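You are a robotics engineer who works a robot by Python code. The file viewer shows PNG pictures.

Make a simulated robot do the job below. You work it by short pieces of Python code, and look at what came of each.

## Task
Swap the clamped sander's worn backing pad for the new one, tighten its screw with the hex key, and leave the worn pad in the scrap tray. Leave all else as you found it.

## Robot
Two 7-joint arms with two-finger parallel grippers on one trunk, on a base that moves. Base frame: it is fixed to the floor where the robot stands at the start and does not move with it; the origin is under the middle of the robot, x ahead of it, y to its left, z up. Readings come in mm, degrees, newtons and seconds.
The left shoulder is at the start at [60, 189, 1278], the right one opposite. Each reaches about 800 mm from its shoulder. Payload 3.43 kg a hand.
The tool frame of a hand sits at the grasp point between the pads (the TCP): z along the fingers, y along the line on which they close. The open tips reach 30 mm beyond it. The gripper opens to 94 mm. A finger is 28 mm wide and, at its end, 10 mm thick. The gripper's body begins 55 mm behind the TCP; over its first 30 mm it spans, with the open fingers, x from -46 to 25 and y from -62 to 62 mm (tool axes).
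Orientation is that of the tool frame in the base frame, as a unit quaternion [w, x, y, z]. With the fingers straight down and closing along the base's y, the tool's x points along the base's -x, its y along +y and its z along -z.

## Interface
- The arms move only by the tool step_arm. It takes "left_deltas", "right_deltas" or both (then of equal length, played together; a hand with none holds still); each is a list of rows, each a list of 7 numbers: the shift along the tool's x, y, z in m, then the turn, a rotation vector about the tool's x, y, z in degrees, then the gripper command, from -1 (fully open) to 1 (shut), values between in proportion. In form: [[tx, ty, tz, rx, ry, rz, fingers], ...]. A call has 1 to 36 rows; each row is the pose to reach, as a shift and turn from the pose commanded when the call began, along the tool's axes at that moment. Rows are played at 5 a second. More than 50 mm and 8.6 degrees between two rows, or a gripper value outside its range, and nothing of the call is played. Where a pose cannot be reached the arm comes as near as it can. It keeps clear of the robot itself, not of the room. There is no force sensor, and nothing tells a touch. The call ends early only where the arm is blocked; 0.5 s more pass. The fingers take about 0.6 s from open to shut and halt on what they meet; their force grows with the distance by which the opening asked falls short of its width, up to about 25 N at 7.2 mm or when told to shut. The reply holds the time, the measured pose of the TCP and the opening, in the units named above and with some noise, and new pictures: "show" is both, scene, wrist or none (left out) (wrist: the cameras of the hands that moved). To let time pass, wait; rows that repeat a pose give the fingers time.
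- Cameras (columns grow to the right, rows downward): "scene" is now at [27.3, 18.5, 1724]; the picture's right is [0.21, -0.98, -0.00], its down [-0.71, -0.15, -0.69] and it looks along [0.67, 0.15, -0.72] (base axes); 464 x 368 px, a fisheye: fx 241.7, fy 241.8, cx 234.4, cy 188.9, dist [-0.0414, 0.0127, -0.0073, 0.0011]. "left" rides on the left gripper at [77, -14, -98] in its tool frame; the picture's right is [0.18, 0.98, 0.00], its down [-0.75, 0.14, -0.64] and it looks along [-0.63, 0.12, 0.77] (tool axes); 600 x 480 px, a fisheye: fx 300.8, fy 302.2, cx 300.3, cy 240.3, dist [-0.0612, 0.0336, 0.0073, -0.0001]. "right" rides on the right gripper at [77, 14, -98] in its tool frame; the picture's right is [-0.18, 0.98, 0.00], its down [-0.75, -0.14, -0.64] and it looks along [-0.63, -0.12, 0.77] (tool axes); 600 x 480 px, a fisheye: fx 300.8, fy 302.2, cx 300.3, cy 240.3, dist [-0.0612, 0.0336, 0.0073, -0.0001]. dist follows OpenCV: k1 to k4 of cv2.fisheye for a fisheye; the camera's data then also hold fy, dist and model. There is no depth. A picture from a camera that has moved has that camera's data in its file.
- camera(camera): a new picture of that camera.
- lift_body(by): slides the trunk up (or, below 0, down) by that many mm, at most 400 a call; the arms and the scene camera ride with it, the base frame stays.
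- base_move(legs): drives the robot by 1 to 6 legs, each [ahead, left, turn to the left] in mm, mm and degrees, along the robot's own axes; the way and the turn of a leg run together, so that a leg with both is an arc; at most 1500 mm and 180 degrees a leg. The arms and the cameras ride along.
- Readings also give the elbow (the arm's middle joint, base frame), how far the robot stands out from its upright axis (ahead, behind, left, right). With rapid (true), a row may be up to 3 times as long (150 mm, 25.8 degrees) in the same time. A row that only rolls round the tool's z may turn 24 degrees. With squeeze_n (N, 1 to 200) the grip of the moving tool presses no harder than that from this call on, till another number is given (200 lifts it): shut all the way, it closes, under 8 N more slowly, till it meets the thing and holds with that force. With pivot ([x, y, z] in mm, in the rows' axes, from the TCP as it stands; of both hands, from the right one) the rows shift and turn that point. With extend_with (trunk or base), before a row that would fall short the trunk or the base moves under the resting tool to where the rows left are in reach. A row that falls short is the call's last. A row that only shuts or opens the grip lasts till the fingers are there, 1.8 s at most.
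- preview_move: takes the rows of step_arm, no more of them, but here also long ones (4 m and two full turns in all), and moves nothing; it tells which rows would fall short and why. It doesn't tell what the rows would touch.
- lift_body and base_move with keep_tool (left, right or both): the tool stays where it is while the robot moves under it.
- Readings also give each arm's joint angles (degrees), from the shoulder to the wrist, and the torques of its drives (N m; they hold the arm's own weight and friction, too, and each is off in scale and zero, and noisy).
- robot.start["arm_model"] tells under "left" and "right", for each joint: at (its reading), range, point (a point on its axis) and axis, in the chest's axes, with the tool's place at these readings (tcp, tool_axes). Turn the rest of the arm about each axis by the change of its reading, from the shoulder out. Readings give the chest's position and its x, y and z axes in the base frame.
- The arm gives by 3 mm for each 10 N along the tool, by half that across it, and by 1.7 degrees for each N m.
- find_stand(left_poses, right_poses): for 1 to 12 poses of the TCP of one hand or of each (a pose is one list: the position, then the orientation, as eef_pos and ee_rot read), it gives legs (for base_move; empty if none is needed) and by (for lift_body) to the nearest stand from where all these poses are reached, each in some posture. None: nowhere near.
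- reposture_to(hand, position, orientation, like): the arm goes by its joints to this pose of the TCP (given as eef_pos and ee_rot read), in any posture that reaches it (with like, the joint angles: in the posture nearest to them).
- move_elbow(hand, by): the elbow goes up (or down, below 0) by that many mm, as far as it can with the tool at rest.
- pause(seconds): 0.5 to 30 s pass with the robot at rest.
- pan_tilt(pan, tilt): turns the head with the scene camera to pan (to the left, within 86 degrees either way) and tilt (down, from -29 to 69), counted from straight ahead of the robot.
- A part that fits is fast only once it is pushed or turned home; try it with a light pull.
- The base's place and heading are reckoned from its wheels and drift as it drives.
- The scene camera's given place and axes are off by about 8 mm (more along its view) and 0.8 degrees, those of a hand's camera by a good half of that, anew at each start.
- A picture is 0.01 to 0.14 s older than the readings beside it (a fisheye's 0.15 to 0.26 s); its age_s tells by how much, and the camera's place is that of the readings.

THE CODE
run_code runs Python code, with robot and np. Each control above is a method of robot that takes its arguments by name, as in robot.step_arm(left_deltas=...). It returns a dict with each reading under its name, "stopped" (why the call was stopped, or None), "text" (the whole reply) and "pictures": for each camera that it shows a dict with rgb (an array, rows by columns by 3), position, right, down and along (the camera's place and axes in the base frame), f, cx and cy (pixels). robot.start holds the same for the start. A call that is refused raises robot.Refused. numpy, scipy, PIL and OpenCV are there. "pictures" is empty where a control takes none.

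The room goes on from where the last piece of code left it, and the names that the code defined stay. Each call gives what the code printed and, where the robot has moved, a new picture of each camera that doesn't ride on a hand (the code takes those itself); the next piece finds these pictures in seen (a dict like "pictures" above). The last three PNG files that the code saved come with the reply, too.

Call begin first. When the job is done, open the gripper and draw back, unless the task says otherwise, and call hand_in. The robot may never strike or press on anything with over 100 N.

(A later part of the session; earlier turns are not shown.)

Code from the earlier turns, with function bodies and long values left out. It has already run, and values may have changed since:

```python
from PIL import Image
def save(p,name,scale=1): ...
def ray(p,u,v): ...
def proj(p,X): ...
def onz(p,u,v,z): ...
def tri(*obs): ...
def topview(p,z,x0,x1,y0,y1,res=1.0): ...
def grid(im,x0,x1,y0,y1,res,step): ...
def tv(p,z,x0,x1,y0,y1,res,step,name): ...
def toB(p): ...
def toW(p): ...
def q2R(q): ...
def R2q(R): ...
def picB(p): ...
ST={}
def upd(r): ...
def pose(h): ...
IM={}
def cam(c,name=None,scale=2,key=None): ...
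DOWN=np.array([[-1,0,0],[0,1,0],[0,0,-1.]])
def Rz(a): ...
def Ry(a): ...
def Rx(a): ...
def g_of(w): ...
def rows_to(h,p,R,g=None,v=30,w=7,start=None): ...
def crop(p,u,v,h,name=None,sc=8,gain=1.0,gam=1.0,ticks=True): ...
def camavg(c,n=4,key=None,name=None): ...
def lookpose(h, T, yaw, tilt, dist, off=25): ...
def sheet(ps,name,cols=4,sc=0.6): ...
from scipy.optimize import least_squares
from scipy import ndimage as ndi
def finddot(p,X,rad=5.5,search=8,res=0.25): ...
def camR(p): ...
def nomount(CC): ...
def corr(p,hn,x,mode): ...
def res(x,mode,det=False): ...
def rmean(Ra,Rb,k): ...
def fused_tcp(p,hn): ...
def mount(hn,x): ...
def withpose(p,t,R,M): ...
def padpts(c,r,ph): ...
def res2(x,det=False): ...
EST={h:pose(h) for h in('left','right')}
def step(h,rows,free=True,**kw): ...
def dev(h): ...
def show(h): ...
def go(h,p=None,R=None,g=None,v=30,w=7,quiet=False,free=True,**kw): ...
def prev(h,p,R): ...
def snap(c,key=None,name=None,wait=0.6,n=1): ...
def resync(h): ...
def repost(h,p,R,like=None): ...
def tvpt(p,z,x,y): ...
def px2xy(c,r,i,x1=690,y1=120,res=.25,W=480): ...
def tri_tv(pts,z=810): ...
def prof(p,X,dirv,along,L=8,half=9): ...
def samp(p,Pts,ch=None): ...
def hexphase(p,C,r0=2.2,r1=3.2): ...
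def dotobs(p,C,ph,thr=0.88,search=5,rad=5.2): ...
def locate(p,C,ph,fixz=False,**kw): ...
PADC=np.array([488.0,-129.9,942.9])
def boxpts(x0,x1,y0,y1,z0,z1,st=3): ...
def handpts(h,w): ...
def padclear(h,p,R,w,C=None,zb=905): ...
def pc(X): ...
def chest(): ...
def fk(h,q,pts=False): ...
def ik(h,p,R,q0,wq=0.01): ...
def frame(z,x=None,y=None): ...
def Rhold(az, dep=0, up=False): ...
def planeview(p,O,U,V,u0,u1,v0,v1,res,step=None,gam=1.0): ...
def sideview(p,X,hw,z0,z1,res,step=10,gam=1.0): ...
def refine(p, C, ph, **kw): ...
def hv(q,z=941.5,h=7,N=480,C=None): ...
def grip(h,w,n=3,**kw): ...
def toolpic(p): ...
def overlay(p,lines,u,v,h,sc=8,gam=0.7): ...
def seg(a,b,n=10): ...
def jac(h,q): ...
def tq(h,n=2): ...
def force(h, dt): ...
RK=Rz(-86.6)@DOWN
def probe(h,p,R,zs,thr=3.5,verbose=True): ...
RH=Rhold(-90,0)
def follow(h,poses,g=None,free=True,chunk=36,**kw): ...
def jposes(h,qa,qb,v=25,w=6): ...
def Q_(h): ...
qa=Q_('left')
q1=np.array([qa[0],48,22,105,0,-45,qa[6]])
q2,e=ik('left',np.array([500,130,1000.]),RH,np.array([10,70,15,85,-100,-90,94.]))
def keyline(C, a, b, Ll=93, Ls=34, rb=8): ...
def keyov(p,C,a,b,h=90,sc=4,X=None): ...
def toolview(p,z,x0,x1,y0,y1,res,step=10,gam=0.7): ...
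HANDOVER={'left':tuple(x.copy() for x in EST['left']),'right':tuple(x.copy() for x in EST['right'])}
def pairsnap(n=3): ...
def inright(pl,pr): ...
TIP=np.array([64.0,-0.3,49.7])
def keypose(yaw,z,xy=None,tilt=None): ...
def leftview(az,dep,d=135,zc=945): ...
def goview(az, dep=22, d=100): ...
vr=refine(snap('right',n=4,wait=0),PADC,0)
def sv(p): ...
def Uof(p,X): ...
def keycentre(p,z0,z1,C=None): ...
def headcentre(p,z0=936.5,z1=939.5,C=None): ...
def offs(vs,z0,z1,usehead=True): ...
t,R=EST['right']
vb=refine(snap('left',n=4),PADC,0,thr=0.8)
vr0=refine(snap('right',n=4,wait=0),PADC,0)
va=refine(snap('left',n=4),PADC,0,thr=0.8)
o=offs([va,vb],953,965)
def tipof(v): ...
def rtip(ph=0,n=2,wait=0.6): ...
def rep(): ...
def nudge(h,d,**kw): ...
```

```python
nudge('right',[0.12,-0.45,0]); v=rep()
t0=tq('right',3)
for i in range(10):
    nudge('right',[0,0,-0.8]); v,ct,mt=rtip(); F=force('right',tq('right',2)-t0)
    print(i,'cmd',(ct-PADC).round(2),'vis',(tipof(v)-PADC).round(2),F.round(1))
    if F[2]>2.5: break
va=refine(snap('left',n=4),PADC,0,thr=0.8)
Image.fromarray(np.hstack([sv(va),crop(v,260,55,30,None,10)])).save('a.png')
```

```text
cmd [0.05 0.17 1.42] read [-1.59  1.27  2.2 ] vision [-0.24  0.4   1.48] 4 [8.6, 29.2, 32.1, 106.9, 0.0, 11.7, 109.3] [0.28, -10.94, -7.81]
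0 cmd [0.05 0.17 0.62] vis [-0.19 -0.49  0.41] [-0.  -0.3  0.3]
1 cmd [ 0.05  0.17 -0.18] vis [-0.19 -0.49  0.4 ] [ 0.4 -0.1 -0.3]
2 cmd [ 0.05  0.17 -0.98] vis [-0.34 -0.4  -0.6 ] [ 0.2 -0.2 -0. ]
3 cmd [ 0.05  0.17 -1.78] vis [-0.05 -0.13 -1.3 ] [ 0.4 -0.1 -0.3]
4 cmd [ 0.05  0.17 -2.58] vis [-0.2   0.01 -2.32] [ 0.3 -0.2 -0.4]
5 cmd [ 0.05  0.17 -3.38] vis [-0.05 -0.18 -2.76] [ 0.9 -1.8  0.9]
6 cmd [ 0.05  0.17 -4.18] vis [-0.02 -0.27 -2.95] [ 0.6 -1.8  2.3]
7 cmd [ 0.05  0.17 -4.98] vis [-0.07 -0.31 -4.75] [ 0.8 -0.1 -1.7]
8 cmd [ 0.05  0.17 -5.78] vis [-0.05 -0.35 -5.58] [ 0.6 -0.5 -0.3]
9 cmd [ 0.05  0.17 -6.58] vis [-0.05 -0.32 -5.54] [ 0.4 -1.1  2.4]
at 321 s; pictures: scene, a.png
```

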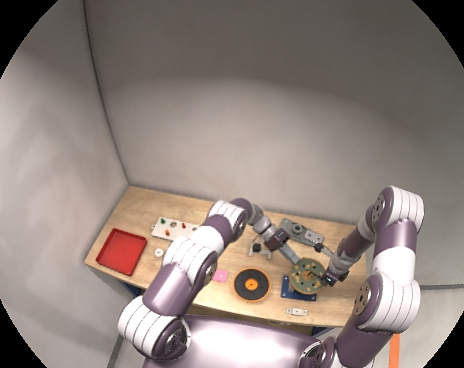

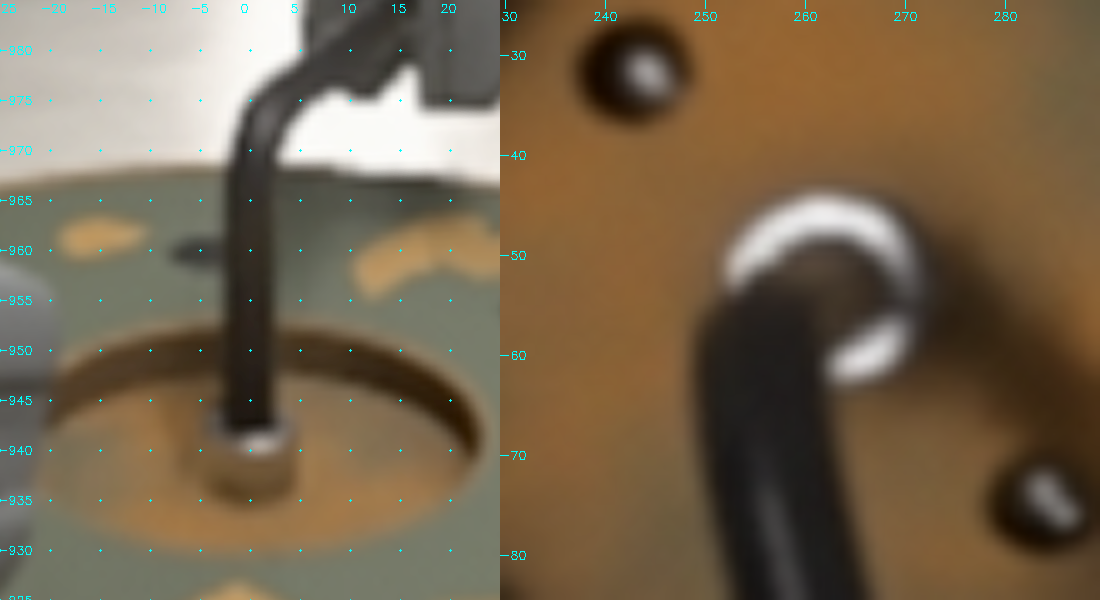

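```python
nudge('right',[0,0,-0.8]); v,ct,mt=rtip(); F=force('right',tq('right',2)-t0); print((ct-PADC).round(2),(tipof(v)-PADC).round(2),F.round(1))
TQR0=t0.copy()
goview(-100,22,160)
grip('left',36)
RHo=Rhold(-100,0); ZH=934.0
def holdpose(d,az=-100,z=ZH):
    R=Rhold(az,0); return np.array([PADC[0],PADC[1],z])-d*R[:,2],R
go('left',*holdpose(160,z=950),quiet=True)
go('left',*holdpose(125))
pl=snap('left',n=3)
v,ct,mt=rtip(); F=force('right',tq('right',2)-t0); print((ct-PADC).round(2),(tipof(v)-PADC).round(2),F.round(1))
save(pl,'a.png',2); Image.fromarray(sideview(pl,PADC,110,890,990,0.2,10,0.7)).save('b.png')
```

```text
[ 0.05  0.17 -7.38] [-0.1  -0.31 -5.59] [ 0.4 -1.8  2.2]
left cmd [509.7  -6.9 934. ] z [-0.174 -0.985  0.   ] y [-0. -0. -1.] dev [-0.27 -1.02 -0.18] [-0.02  0.16 -0.26] w 36.3 q [-6.5, 91.7, 18.4, 52.2, -93.8, -91.2, 107.7] t 327.7
[ 0.05  0.17 -7.38] [-0.2  -0.34 -5.84] [-0.9 -3.   3.2]
at 329 s; pictures: scene, a.png, b.png
```

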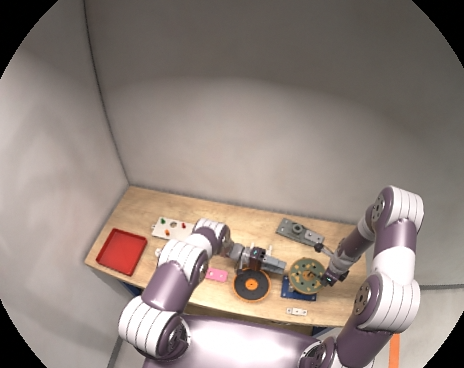

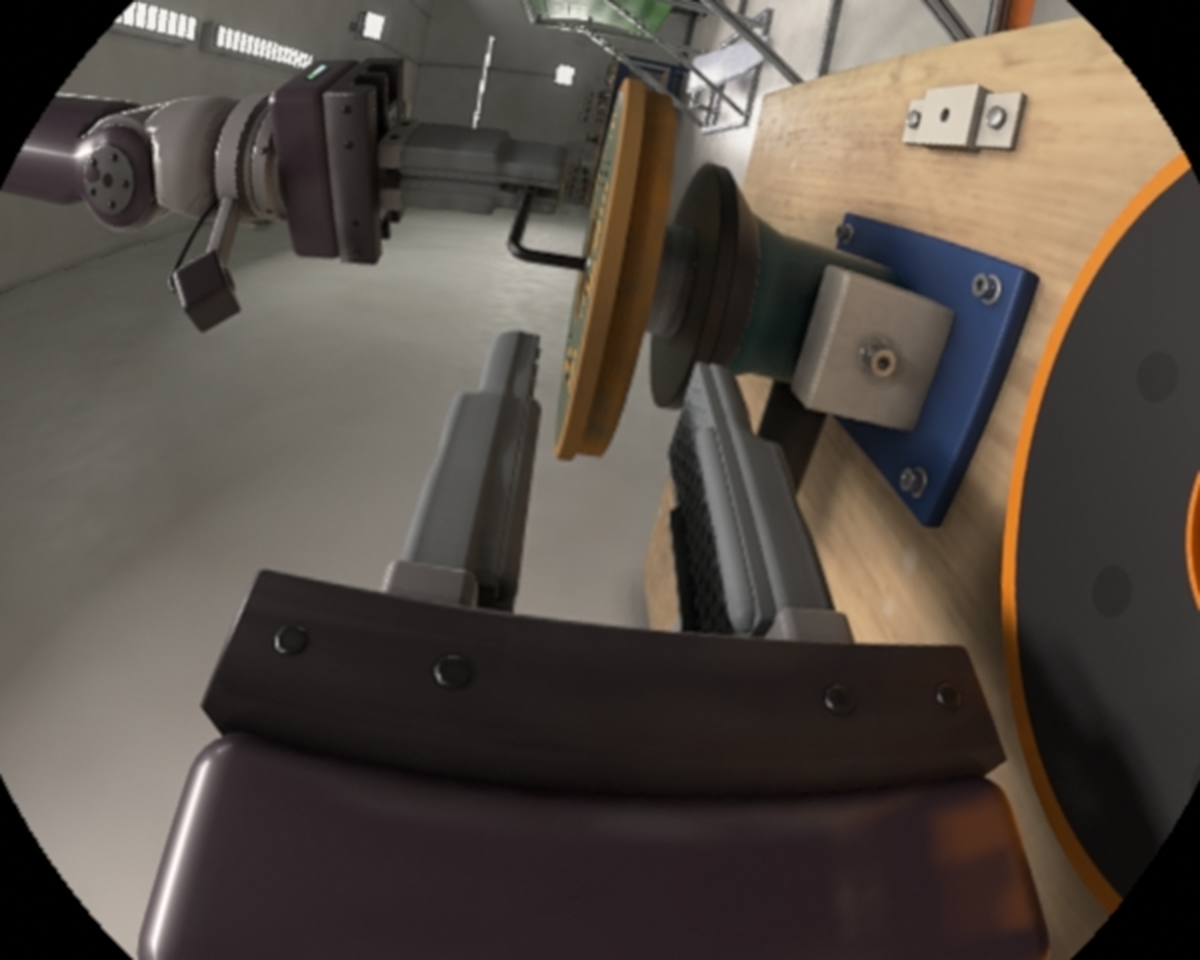

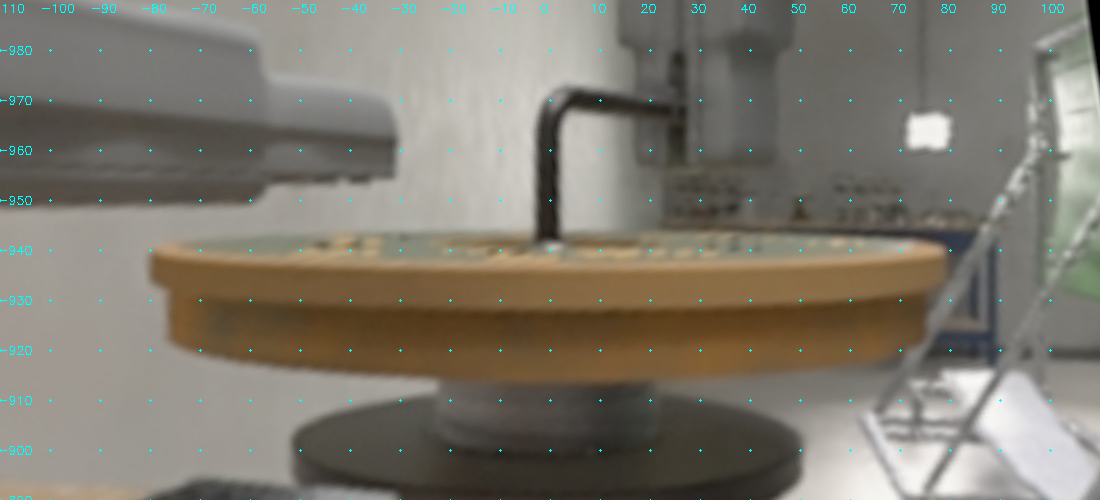

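```python
ZH=933.3
go('left',*holdpose(110,z=ZH),v=8,free=False,quiet=True); tl0=tq('left',3)
go('left',*holdpose(82,z=ZH),v=6,free=False); tl1=tq('left',3); print(force('left',tl1-tl0).round(1))
print(grip('left',0,n=5)); tl2=tq('left',3); print((tl2-tl1).round(2),force('left',tl2-tl1).round(1))
v,ct,mt=rtip(); F=force('right',tq('right',2)-t0); print((ct-PADC).round(2),(tipof(v)-PADC).round(2),F.round(1),v['fit'])
pl=snap('left',n=2,wait=0); save(pl,'a.png',2); save(v,'b.png',2)
```

```text
left cmd [502.2 -49.1 933.3] z [-0.174 -0.985  0.   ] y [ 0.  0. -1.] dev [ 0.37 -0.68 -0.5 ] [ 0.1   0.05 -0.38] w 36.3 q [-12.4, 91.8, 18.3, 52.0, -88.2, -89.3, 107.9] t 332.5
[-0.6  0.1  0.6]
15.6
[-0.18 -0.25  0.07 -0.03 -0.02 -0.15  0.03] [ 0.5  0.1 -0.8]
[ 0.05  0.17 -7.38] [-0.09 -0.6  -6.05] [-0.6 -3.1  2.4] (4, array([-0.27, -0.96, -0.31, -0.05, -0.  , -0.14]), 0.1043827614111601)
at 337 s; pictures: scene, a.png, b.png
```

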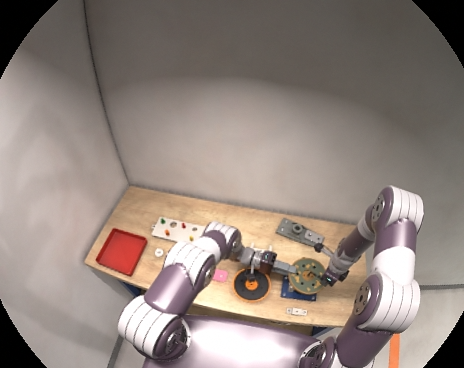

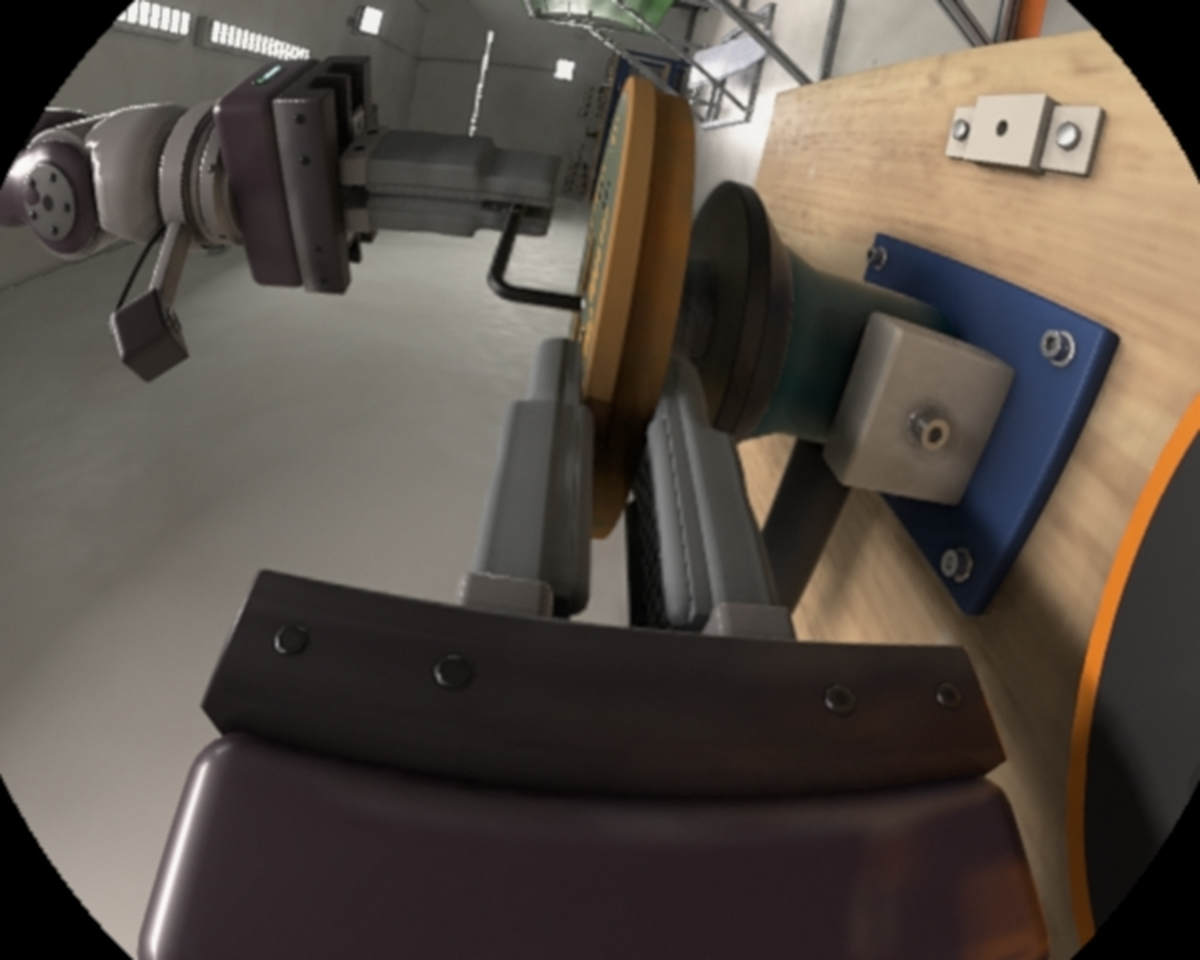

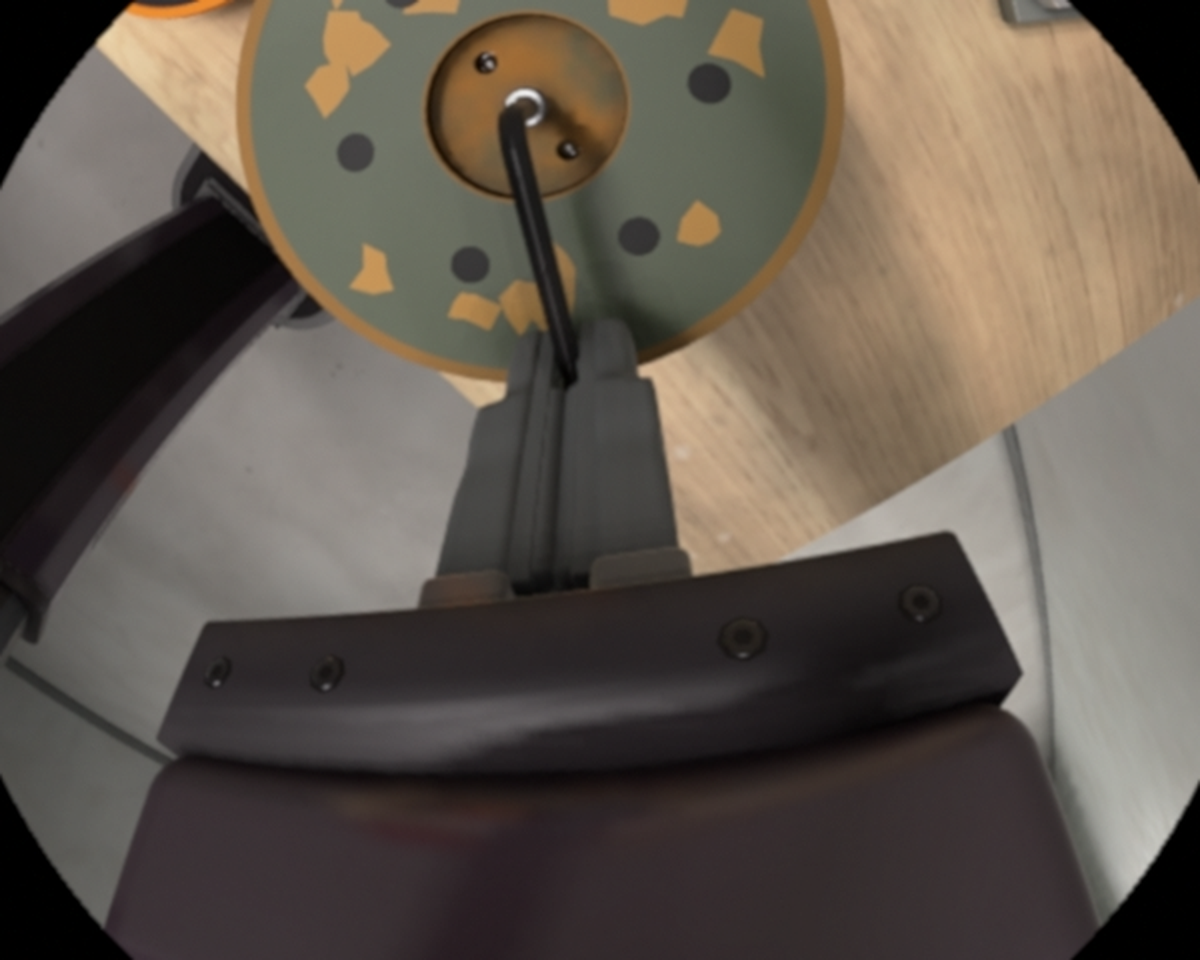

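```python
SIG=np.array([0.13,0.13,0.1,0.08,0.04,0.04,0.025])
def wrench(h,dt,X):
    J=jac(h,ST[h+'_joint angles']); W=-np.linalg.lstsq(J.T/SIG[:,None],dt/SIG,rcond=None)[0]
    r=(EST[h][0]-np.array(X))/1000; return W[:3],W[3:]+np.cross(r,W[:3])
def tq2(n=2):
    a=[]
    for i in range(n): upd(robot.pause(seconds=0.5)); a.append([ST['left_joint torques'],ST['right_joint torques']])
    return np.mean(a,0)
TL0=tl2.copy(); TR0=t0.copy()
KS=dict(yaw=-118.,z=(EST['right'][0]+EST['right'][1]@TIP)[2]+0.3,xy=PADC[:2]+[0,0.3],ph=0.)
def turnkey(dy,dz=0,per=2.0):
    n=int(np.ceil(abs(dy)/per)); ys=np.linspace(KS['yaw'],KS['yaw']+dy,n+1)[1:]; zs=np.linspace(KS['z'],KS['z']+dz,n+1)[1:]
    r=follow('right',[keypose(y,z,KS['xy']) for y,z in zip(ys,zs)],free=False); KS['yaw']+=dy; KS['z']+=dz; return r
def keystat(rad=5.2,thr=0.8):
    a,b=tq2(2); v=snap('right',wait=0)
    try:
        x,n,e=locate(v,PADC,KS['ph'],thr=thr,rad=rad)
        if n>=2: KS['ph']=float(x[3])
        v=refine(v,PADC,KS['ph'],thr=thr,rad=rad)
    except Exception as ex: n=0
    Fl,Ml=wrench('left',a-TL0,PADC); Fr,Mr=wrench('right',b-TR0,PADC)
    print('yaw %.0f'%KS['yaw'],'ph %.1f(%d)'%(KS['ph'],n),'tip',(tipof(v)-PADC).round(1),'| L',Fl.round(1),'Mz %.2f'%Ml[2],'| R',Fr.round(1),'Mz %.2f'%Mr[2],'t7 %.2f'%(b-TR0)[6],'w',ST['right_grip_width'],'dyaw',dev('right')[1][2])
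    return v,Ml[2],Mr[2]
LOG=[]
for i in range(6):
    turnkey(3); v,ml,mr=keystat(); LOG.append((KS['yaw'],ml,mr))
    if abs(ml)>1.2 or ST['right_grip_width']>6: break
pl=snap('left',wait=0); Image.fromarray(np.hstack([sideview(pl,PADC,40,925,1005,0.16,10,0.7),crop(v,270,110,100,None,2.5)])).save('a.png')
```

```text
yaw -115 ph -0.2(4) tip [-0.2 -0.5 -6.2] | L [ 1.  -0.9 -1.9] Mz -0.27 | R [-0.5 -3.   3.2] Mz 0.01 t7 -0.05 w 3.8 dyaw 0.04
yaw -112 ph -0.3(3) tip [-0.1 -0.7 -6.3] | L [-0.2 -0.3 -0.2] Mz 0.06 | R [-0.4 -3.1  2.4] Mz 0.05 t7 -0.01 w 3.8 dyaw 0.12
yaw -109 ph -0.1(3) tip [-0.1 -0.4 -6.5] | L [-0.6  0.4  0.4] Mz 0.13 | R [-0.5 -4.5  2.1] Mz 0.07 t7 0.01 w 3.8 dyaw -0.19
yaw -106 ph -0.1(3) tip [-0.1 -0.9 -6.5] | L [-0.3  0.4  0.3] Mz 0.04 | R [-0.1 -2.   1.7] Mz 0.06 t7 0.03 w 3.8 dyaw -0.27
yaw -103 ph -0.3(3) tip [-0.1 -0.6 -6.5] | L [-0.6 -0.3  0.2] Mz 0.20 | R [-0.8 -4.4  2.8] Mz -0.02 t7 -0.03 w 3.8 dyaw 0.17
yaw -100 ph -0.2(4) tip [-0.1 -0.8 -6.5] | L [ 0.3  0.3 -0.6] Mz -0.11 | R [ 0.8 -3.   0.9] Mz 0.08 t7 -0.00 w 3.8 dyaw 0.1
at 347 s; pictures: scene, a.png
```

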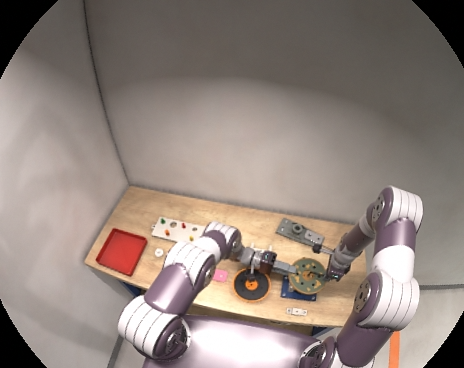

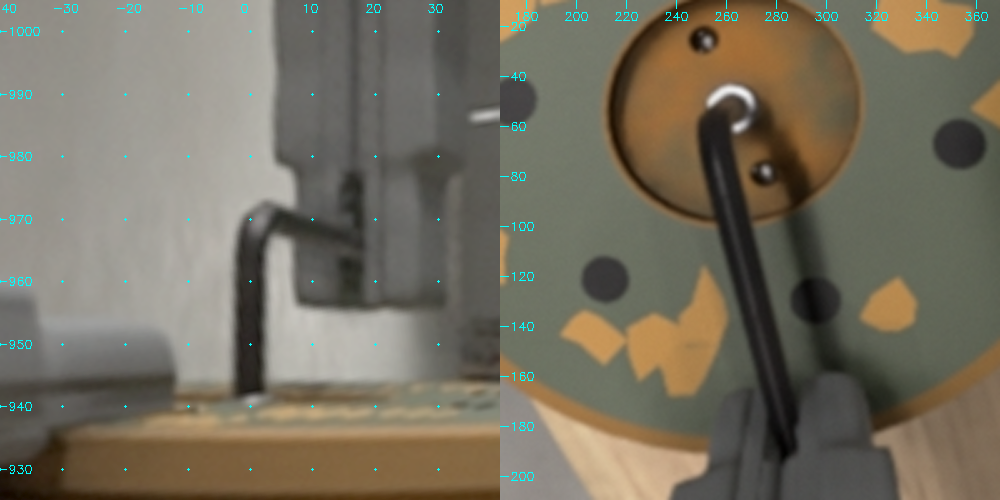

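```python
for i in range(10):
    turnkey(3); v,ml,mr=keystat(); LOG.append((KS['yaw'],ml,mr))
    if abs(mr)>1.2 or ST['right_grip_width']>6: break
pl=snap('left',wait=0); Image.fromarray(np.hstack([sideview(pl,PADC,40,925,1005,0.16,10,0.7),crop(v,270,110,100,None,2.5)])).save('a.png')
```

```text
yaw -97 ph -0.3(3) tip [-0.3 -0.7 -6.6] | L [ 0.2  0.2 -0.4] Mz -0.05 | R [ 0.2 -2.8  1. ] Mz 0.01 t7 -0.02 w 3.8 dyaw 0.15
yaw -94 ph -0.3(3) tip [-0.4 -0.6 -6.6] | L [ 1.6 -0.5 -1.6] Mz -0.46 | R [ 0.4 -4.1  1.1] Mz -0.04 t7 -0.08 w 3.8 dyaw 0.14
yaw -91 ph -0.2(3) tip [-0.6 -1.  -6.7] | L [ 0.2  0.  -0.2] Mz -0.13 | R [ 1.1 -1.3 -1.9] Mz 0.03 t7 -0.04 w 3.8 dyaw -0.13
yaw -88 ph -0.2(3) tip [-0.4 -0.9 -6.7] | L [ 0.2 -0.1 -0.2] Mz -0.03 | R [-0.7 -1.1 -1.8] Mz -0.05 t7 -0.00 w 3.8 dyaw 0.05
yaw -85 ph -0.3(3) tip [-0.3 -1.  -6.7] | L [ 0.5 -0.5 -1.3] Mz -0.22 | R [ 0.7 -0.6 -2.5] Mz -0.00 t7 -0.04 w 3.8 dyaw -0.02
yaw -82 ph -0.2(3) tip [-0.3 -1.  -6.7] | L [ 0.5  0.1 -0.5] Mz -0.18 | R [ 0.1 -1.3 -2.4] Mz -0.00 t7 0.00 w 3.8 dyaw -0.3
yaw -79 ph -0.2(3) tip [-0.2 -1.  -6.5] | L [ 0.9 -0.1 -1.6] Mz -0.34 | R [ 1.3 -1.3 -0.6] Mz 0.01 t7 -0.05 w 3.8 dyaw -0.02
yaw -76 ph -0.0(4) tip [-0.2 -0.5 -5.8] | L [-0.  -0.2 -0.3] Mz -0.04 | R [ 0.4 -0.6 -2.3] Mz -0.04 t7 -0.06 w 3.8 dyaw -0.1
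yaw -73 ph -0.3(3) tip [-0.4 -1.1 -6.4] | L [-0.6 -0.6  0.4] Mz 0.12 | R [ 0.1 -0.8 -2.5] Mz -0.02 t7 -0.01 w 3.8 dyaw -0.12
yaw -70 ph -0.2(3) tip [-0.  -0.8 -6.4] | L [ 0.5  0.  -0.5] Mz -0.15 | R [ 0.4 -3.3 -1.3] Mz -0.02 t7 0.02 w 3.8 dyaw 0.11
at 365 s; pictures: scene, a.png
```

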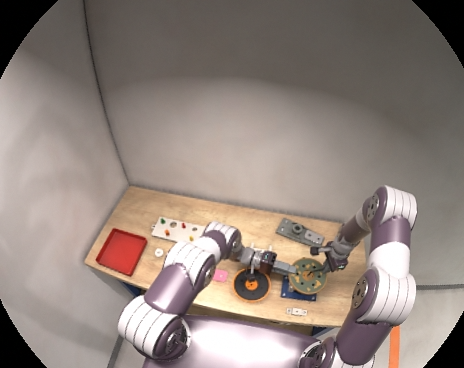

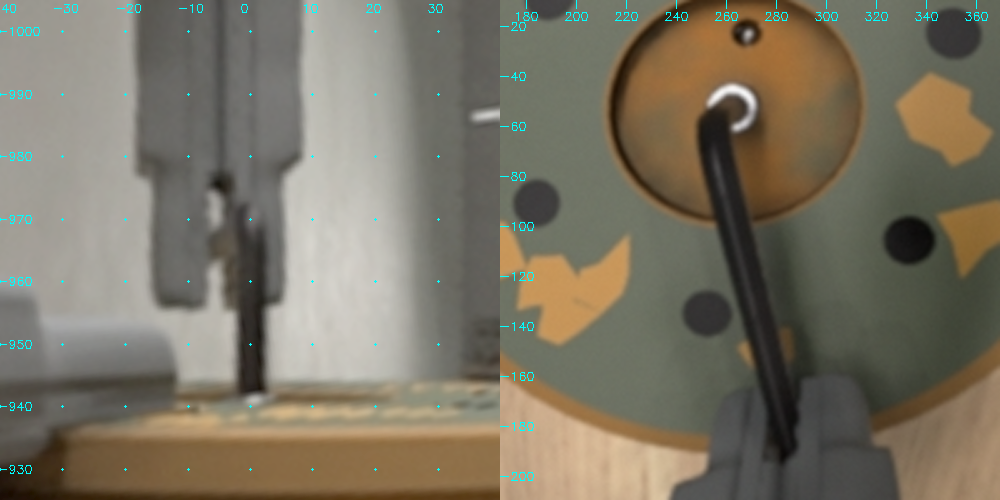

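```python
for i in range(11):
    turnkey(10,0.03,per=2.5); v,ml,mr=keystat(); LOG.append((KS['yaw'],ml,mr))
    if abs(mr)>0.8 or ST['right_grip_width']>6: break
pl=snap('left',wait=0,n=3); Image.fromarray(np.hstack([sideview(pl,PADC,40,925,1005,0.16,10,0.7),crop(v,270,110,100,None,2.5)])).save('a.png')
```

```text
yaw -60 ph -0.2(4) tip [ 0.  -0.8 -6.3] | L [-0.  0.  0.] Mz -0.07 | R [ 1.9 -3.4 -3.1] Mz -0.02 t7 -0.01 w 3.8 dyaw 0.0
yaw -50 ph -0.3(4) tip [ 0.2 -0.7 -6.4] | L [ 1.1  0.  -0.6] Mz -0.28 | R [ 2.5 -3.2 -1.4] Mz -0.02 t7 -0.01 w 3.8 dyaw 0.24
yaw -40 ph -0.2(4) tip [ 0.4 -0.6 -6.3] | L [-0.6  0.   0.6] Mz 0.11 | R [ 1.4 -1.4 -1.8] Mz -0.04 t7 -0.02 w 3.8 dyaw -0.02
yaw -30 ph -0.2(3) tip [ 0.4 -0.6 -6.2] | L [ 0.8 -0.3 -0.9] Mz -0.31 | R [ 2.8 -1.7 -4.1] Mz -0.01 t7 -0.01 w 3.8 dyaw 0.08
yaw -20 ph -0.3(3) tip [ 0.5 -0.4 -6.2] | L [ 0.4 -0.2 -0.5] Mz -0.17 | R [ 3.2 -1.7 -1.8] Mz -0.02 t7 0.02 w 3.8 dyaw 0.18
yaw -10 ph -0.3(3) tip [ 0.5 -0.5 -6.4] | L [ 1.  -0.1 -1.3] Mz -0.36 | R [ 3.3 -1.1 -3.2] Mz -0.01 t7 0.02 w 3.8 dyaw 0.1
yaw 0 ph -0.4(4) tip [ 0.5 -0.1 -6.4] | L [-0.2 -0.4  0.1] Mz 0.01 | R [ 2.  -1.1 -4.7] Mz -0.01 t7 0.06 w 3.8 dyaw 0.29
yaw 10 ph -0.3(4) tip [ 0.4  0.1 -6.3] | L [ 0.3 -0.8 -0.6] Mz -0.10 | R [ 0.2  0.3 -5. ] Mz -0.01 t7 -0.03 w 3.8 dyaw -0.03
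yaw 20 ph -0.3(4) tip [ 0.4  0.2 -6.5] | L [ 0.1 -0.7 -0.3] Mz -0.08 | R [ 2.8 -0.1 -2.8] Mz -0.02 t7 0.04 w 3.8 dyaw 0.21
yaw 30 ph -0.3(3) tip [ 0.3  0.2 -6.7] | L [-0.5 -0.9  0.2] Mz 0.10 | R [ 1.4  1.  -3.3] Mz 0.01 t7 -0.00 w 3.8 dyaw -0.05
yaw 40 ph -0.3(3) tip [-0.1  0.4 -6.6] | L [-0.7 -0.5  0.9] Mz 0.16 | R [-0.2  0.5 -4.9] Mz 0.04 t7 0.01 w 3.8 dyaw -0.22
at 389 s; pictures: scene, a.png
```

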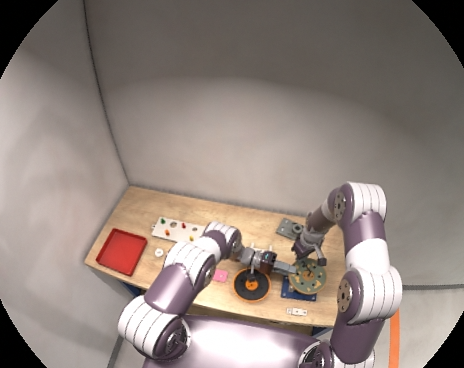

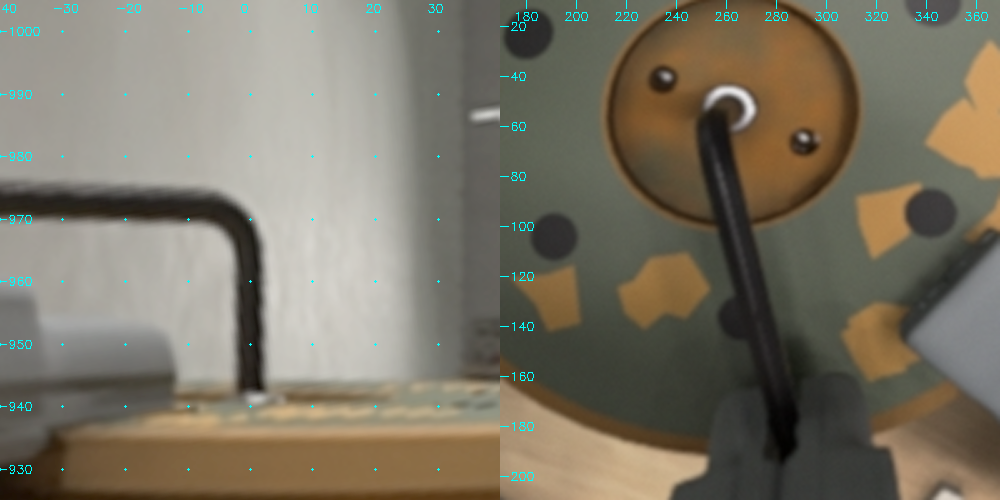

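```python
for i in range(3):
    go('right',*keypose(KS['yaw'],KS['z']+2.5*(i+1),KS['xy']),v=1.3,free=False,quiet=True); keystat()
go('right',*keypose(KS['yaw'],990,KS['xy']),v=10)
pl=snap('left',n=3); pr=snap('right',n=3,wait=0)
IM['screwside1']=pl
Image.fromarray(np.hstack([sideview(pl,PADC,20,925,965,0.08,5,0.7),toolview(pr,17.6,0,80,-30,30,0.16)])).save('a.png')
HOLD=(EST['left'][0].copy(),EST['left'][1].copy())
grip('left',36)
go('left',*holdpose(150,z=ZH),v=12,free=False)
```

```text
yaw 40 ph -0.4(3) tip [ 0.1  0.2 -4.5] | L [ 0.8 -1.4 -1.2] Mz -0.29 | R [ 1.5  2.4 -4.5] Mz 0.00 t7 -0.05 w 3.8 dyaw -0.12
yaw 40 ph -0.3(3) tip [-0.9 -0.7 -1.9] | L [-0.2 -0.6  0. ] Mz 0.09 | R [-0.5 -0.2 -4.4] Mz 0.01 t7 0.00 w 3.8 dyaw -0.06
yaw 40 ph -0.3(3) tip [-0.8 -1.   0. ] | L [-0.3 -0.8  0.2] Mz 0.09 | R [-0.4 -0.3 -4.5] Mz -0.01 t7 -0.02 w 3.8 dyaw -0.06
right cmd [ 536.7  -88.4 1039.8] z [-0.  0. -1.] y [-0.643  0.766  0.   ] dev [-1.18 -0.88  0.79] [ 0.09  0.11 -0.05] w 3.8 q [-6.9, 32.7, 24.1, 93.7, -0.1, 29.5, -32.7] t 395.9
left cmd [514.   17.8 933.3] z [-0.174 -0.985  0.   ] y [ 0.  0. -1.] dev [0.05 0.97 0.7 ] [ 0.13  0.13 -0.14] w 35.8 q [-2.9, 92.0, 17.9, 51.7, -97.1, -92.2, 108.3] t 399.5
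at 400 s; pictures: scene, a.png
```

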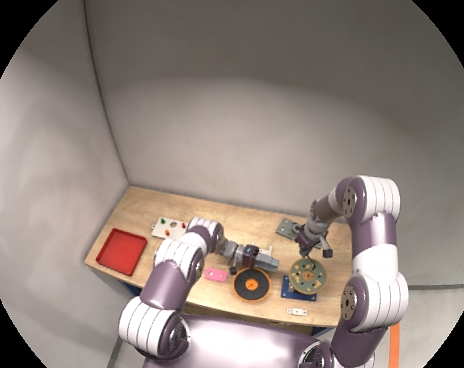

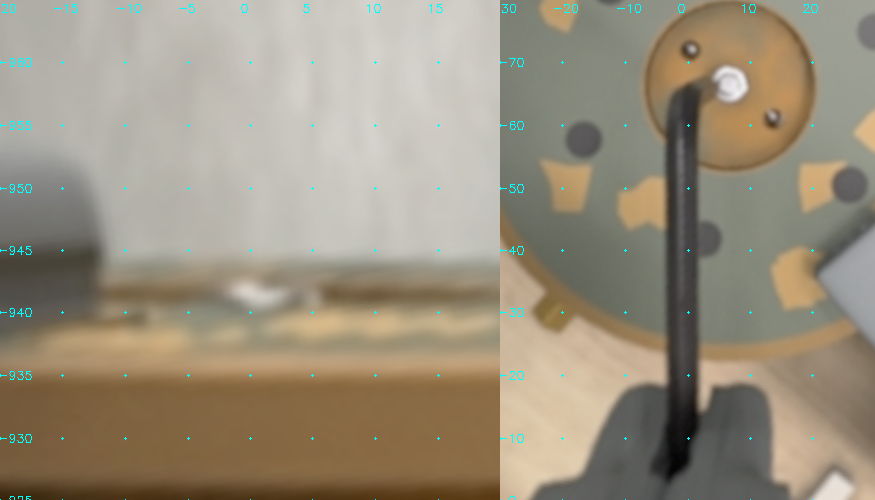

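```python
go('right',*keypose(-60,1000),quiet=True)
go('left',*leftview(-100,22,170),quiet=True); grip('left',0)
goview(-48,28); vb2=refine(snap('left',n=4),PADC,KS['ph'],thr=0.8); print(vb2['fit'])
def sv2(p): return sideview(p,PADC,18,928,950,0.05,2,0.8)
Image.fromarray(np.hstack([sv2(vb),sv2(vb2)])).save('a.png')
```

```text
(4, array([ 0.56, -1.76,  0.6 ,  0.  ,  0.03,  0.05]), 0.11099153262794964)
at 410 s; pictures: scene, a.png
```

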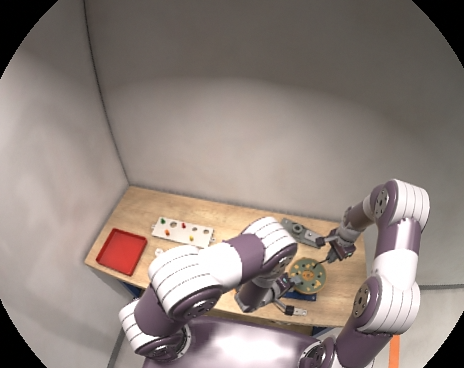

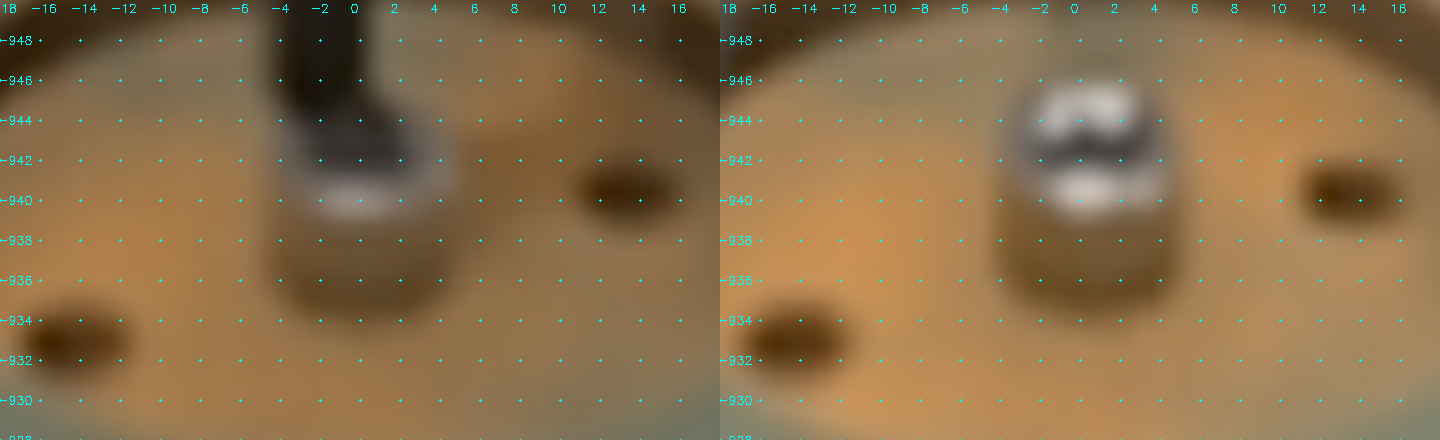

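```python
goview(-90,22,170)
go('left',[500,190,980],RH); grip('left',22)
go('right',[480,-110,1045],Rz(30)@DOWN,quiet=True)
go('right',[470,20,1040],Rz(120)@DOWN,quiet=True)
hp,hR=HANDOVER['right']
go('right',hp+[0,0,20],hR,quiet=True); go('right',hp,hR,v=7)
go('left',[500,150,980],RH,v=10)
pr,pl=pairsnap()
Image.fromarray(toolview(pl,41.5,-30,80,-30,40,0.125)).save('a.png'); print(HANDOVER['left'])
```

```text
STOPPED None | ["left hand out of reach, approached as far as the arm can: row 3 (row 3: the arm would meet the robot's body; short by 25.0 mm and 2.0 degrees)"]
left cmd [500.2 191.  979.4] z [-0.001 -1.     0.   ] y [ 0.002 -0.    -1.   ] dev [ 0.37  2.05 -1.2 ] [-0.05 -0.21 -0.14] w 0.2 q [23.1, 77.3, 26.7, 62.7, -112.9, -95.3, 101.8] t 416.0
right cmd [463.3 110.1 997.5] z [-0. -0. -1.] y [-0.007 -1.     0.   ] dev [-0.56  0.19 -0.88] [-0.17  0.15 -0.03] w 3.8 q [-37.1, 38.5, 27.3, 88.0, -0.1, 26.1, -142.2] t 427.4
left cmd [500.1 150.4 980.1] z [-0.001 -1.     0.   ] y [ 0.001 -0.    -1.   ] dev [0.37 1.27 0.37] [-0.04 -0.18 -0.21] w 21.8 q [17.3, 75.6, 28.5, 65.4, -107.5, -93.3, 99.8] t 428.8
(array([500.07224872, 129.95490193, 979.975     ]), array([[-0.99999999,  0.        , -0.00010672],
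       [ 0.00010672,  0.        , -0.99999999],
       [ 0.        , -1.        ,  0.        ]]))
at 429 s; pictures: scene, a.png
```

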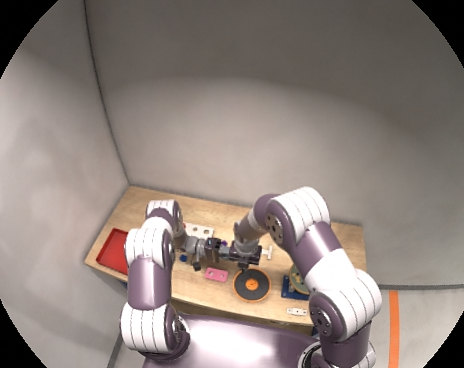

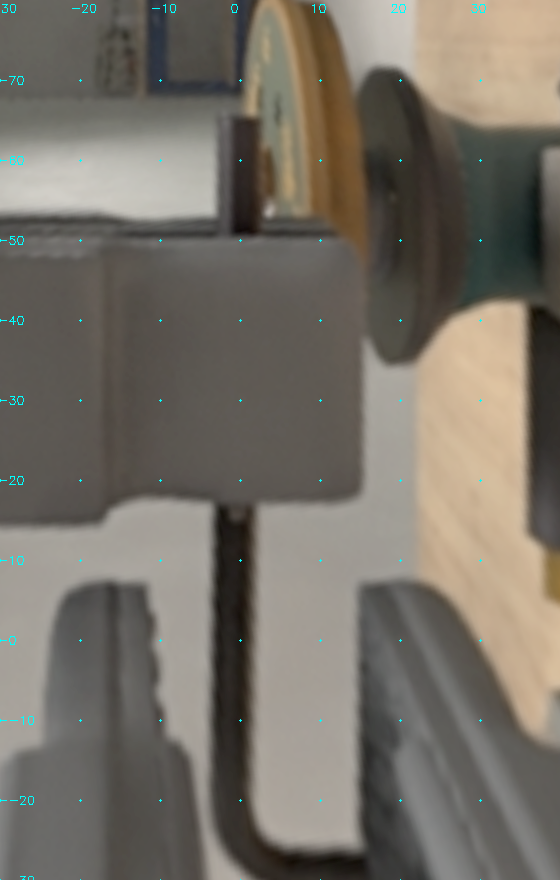

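```python
go('left',[500.1,130.3,980.2],RH,v=5,free=False)
print(grip('left',0,n=5)); print(grip('right',24,n=4),ST['left_grip_width'])
go('right',[463.4,110,1050],hR,v=10)
pl=snap('left',n=2); Image.fromarray(toolview(pl,21.5,-30,80,-30,40,0.125)).save('a.png')
go('right',[450,-100,1080],Rz(60)@DOWN,quiet=True); go('right',[430,-250,1080],DOWN)
```

```text
left cmd [500.1 130.3 980.2] z [-0. -1.  0.] y [-0.  0. -1.] dev [ 0.97 -0.59  0.6 ] [-0.06 -0.24 -0.28] w 21.8 q [14.2, 74.7, 29.4, 66.7, -104.5, -92.4, 98.6] t 431.3
5.2
23.8 5.2
right cmd [ 463.3  110.  1049.9] z [ 0.001  0.    -1.   ] y [-0.007 -1.    -0.   ] dev [-0.76  0.09 -0.61] [ 0.02 -0.32  0.07] w 23.8 q [-37.1, 31.4, 25.3, 91.5, -0.4, 31.6, -141.9] t 435.5
right cmd [ 430. -250. 1080.] z [ 0.  0. -1.] y [-0.001  1.     0.   ] dev [ 0.24 -0.1   0.26] [ 0.1  -0.02  0.25] w 23.8 q [21.5, 13.8, 31.0, 112.1, 0.8, 23.1, -22.3] t 443.3
at 443 s; pictures: scene, a.png
```

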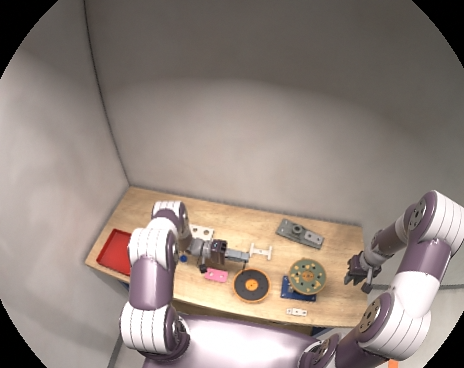

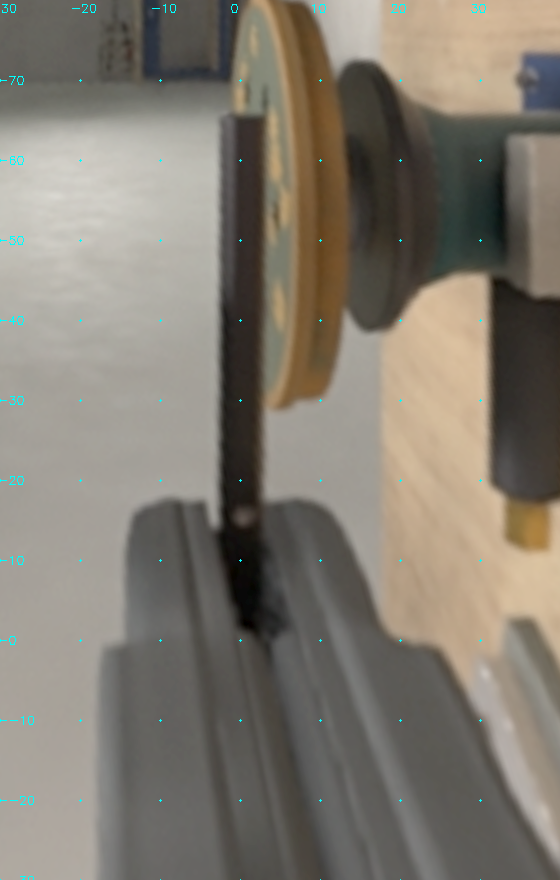

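```python
QA=qa.copy(); Q1=q1.copy(); Q2=q2.copy()
def level_to_down():
    go('left',[500,130,1000],RH,quiet=True)
    r=follow('left',jposes('left',Q_('left'),Q1)); show('left')
    if r['bad'] or abs(Q_('left')[4])>15: return False
    r=follow('left',jposes('left',Q1,QA)); show('left')
    return not r['bad'] and abs(Q_('left')[4])<30
ok=level_to_down(); print(ok)
if ok:
    go('left',[600,70,980],RK,quiet=True)
    go('left',[624,43.3,900],RK,v=15)
    go('left',[624,43.3,852],RK,v=10)
    pa=snap('left',n=2)
    Image.fromarray(np.hstack([grid(topview(pa,811,590,680,0,120,0.2),590,680,0,120,0.2,10),crop(pa,310,140,112,None,2.009)[:450,:450]])).save('a.png')
```

```text
left cmd [ 612.4  104.  1008.5] z [ 0.736 -0.212 -0.643] y [ 0.09   0.972 -0.217] dev [ 1.3  -0.77 -0.47] [-0.16  0.04  0.08] w 5.2 q [-16.1, 36.2, 43.2, 90.5, 0.0, -40.0, 16.6] t 449.0
left cmd [ 518.3  129.9 1050.6] z [ 0.003  0.001 -1.   ] y [-0.004  1.     0.001] dev [-0.07 -0.5   0.83] [ 0.05  0.04 -0.2 ] w 5.2 q [-16.4, 30.1, 26.2, 93.7, -0.3, 29.6, 16.6] t 451.4
True
left cmd [623.9  43.1 900.1] z [ 0.  0. -1.] y [ 0.998  0.06  -0.   ] dev [-0.54 -1.43  0.7 ] [0.   0.   0.22] w 5.2 q [-22.2, 77.6, 11.8, 47.3, 0.2, 43.3, -64.4] t 456.3
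left cmd [623.9  43.1 852.2] z [-0. -0. -1.] y [ 0.998  0.059 -0.   ] dev [-0.66 -1.47  1.14] [-0.11  0.17 -0.14] w 5.2 q [-22.2, 88.3, 8.6, 38.9, 0.1, 44.1, -64.9] t 457.8
at 458 s; pictures: scene, a.png
```

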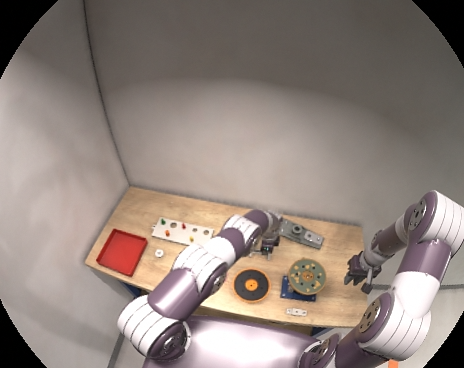

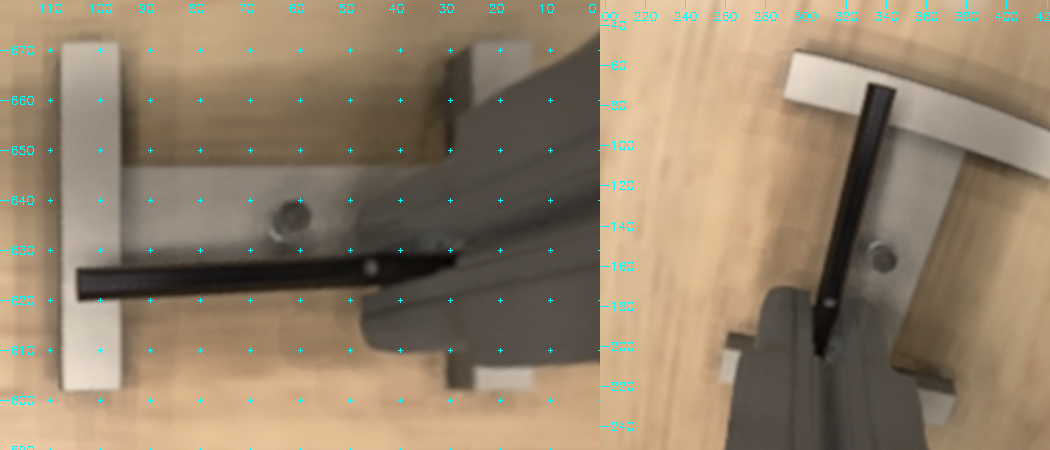

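```python
RK0=Rz(-90)@DOWN
go('left',[622.6,44.3,846],RK0,v=5,free=False)
o=probe('left',[622.6,44.3],RK0,np.arange(841,831,-1.),thr=1.6)
```

```text
left cmd [622.6  44.3 846. ] z [ 0.  0. -1.] y [ 1.  0. -0.] dev [ 1.17 -0.01  0.6 ] [ 0.24  0.27 -0.05] w 5.2 q [-22.1, 90.1, 8.0, 37.6, 0.1, 44.5, -68.1] t 459.1
841.0 [ 0.43  0.73 -0.4 ] [-0.18 -0.26  0.13  0.14 -0.01 -0.05  0.04] [ 0.6  0.1 -0.7]
840.0 [-0.3  -1.26 -0.  ] [-0.08 -0.27  0.09  0.02 -0.03 -0.04  0.04] [ 0.4 -0.  -0.6]
839.0 [ 1.33 -0.55 -0.6 ] [ 0.06 -0.05  0.01 -0.01 -0.03 -0.02  0.01] [-0.  -0.1 -0.1]
838.0 [0.86 1.52 0.3 ] [ 0.11 -0.09 -0.    0.27  0.02  0.03 -0.  ] [ 0.6 -0.4 -0.7]
837.0 [ 0.08  0.92 -0.  ] [-0.01  0.04  0.18  0.16 -0.   -0.05  0.02] [ 0.2 -0.1  0. ]
836.0 [0.6  0.41 1.2 ] [ 0.01 -0.03  0.05  0.07 -0.01 -0.05  0.  ] [ 0.1 -0.1 -0.1]
835.0 [-0.42  0.62 -0.3 ] [ 0.12 -0.07 -0.03  0.1  -0.01 -0.01  0.04] [ 0.2 -0.3 -0.3]
834.0 [-0.95 -0.57  0.1 ] [-0.07 -0.12 -0.19  0.08 -0.04 -0.02  0.05] [ 0.2  0.  -0.4]
833.0 [-0.86 -0.62  1.  ] [-0.28  1.43  0.59  0.17  0.1  -0.26  0.02] [-1.4  1.2  4. ]
at 471 s; pictures: scene
```

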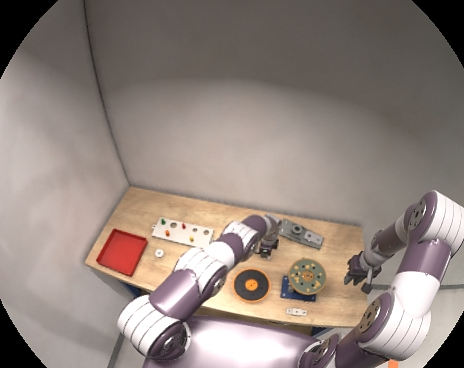

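```python
go('left',[622.6,44.3,834.3],RK0,free=False,quiet=True)
print(grip('left',13,n=4))
go('left',[622.6,44.3,850],RK0,v=5,free=False,quiet=True)
go('left',[622.6,70,920],RK0,v=15)
grip('left',70)
pa=snap('left',n=2)
Image.fromarray(grid(topview(pa,814,590,680,0,120,0.2),590,680,0,120,0.2,10)).save('a.png')
NV=[]
TN=[460,70,825]
for yw,tl,ds in [(-90,0,230),(-30,0,230),(30,0,230),(-150,0,230)]:
    p,R=lookpose('left',TN,yw,tl,ds); print(p.round(),padclear('left',p,R,70,zb=800))
```

```text
12.7
left cmd [622.6  70.  920. ] z [-0.  0. -1.] y [ 1. -0. -0.] dev [-0.05  0.13  0.09] [ 0.09  0.05 -0.04] w 12.7 q [-19.4, 70.7, 15.0, 53.2, 0.0, 41.0, -70.7] t 474.9
[460.  90. 935.] 109.47294851102613
[443.  80. 935.] 78.84835484135135
[442.  60. 935.] 66.038916530535
[478.  80. 935.] 75.7902018864321
at 476 s; pictures: scene, a.png
```

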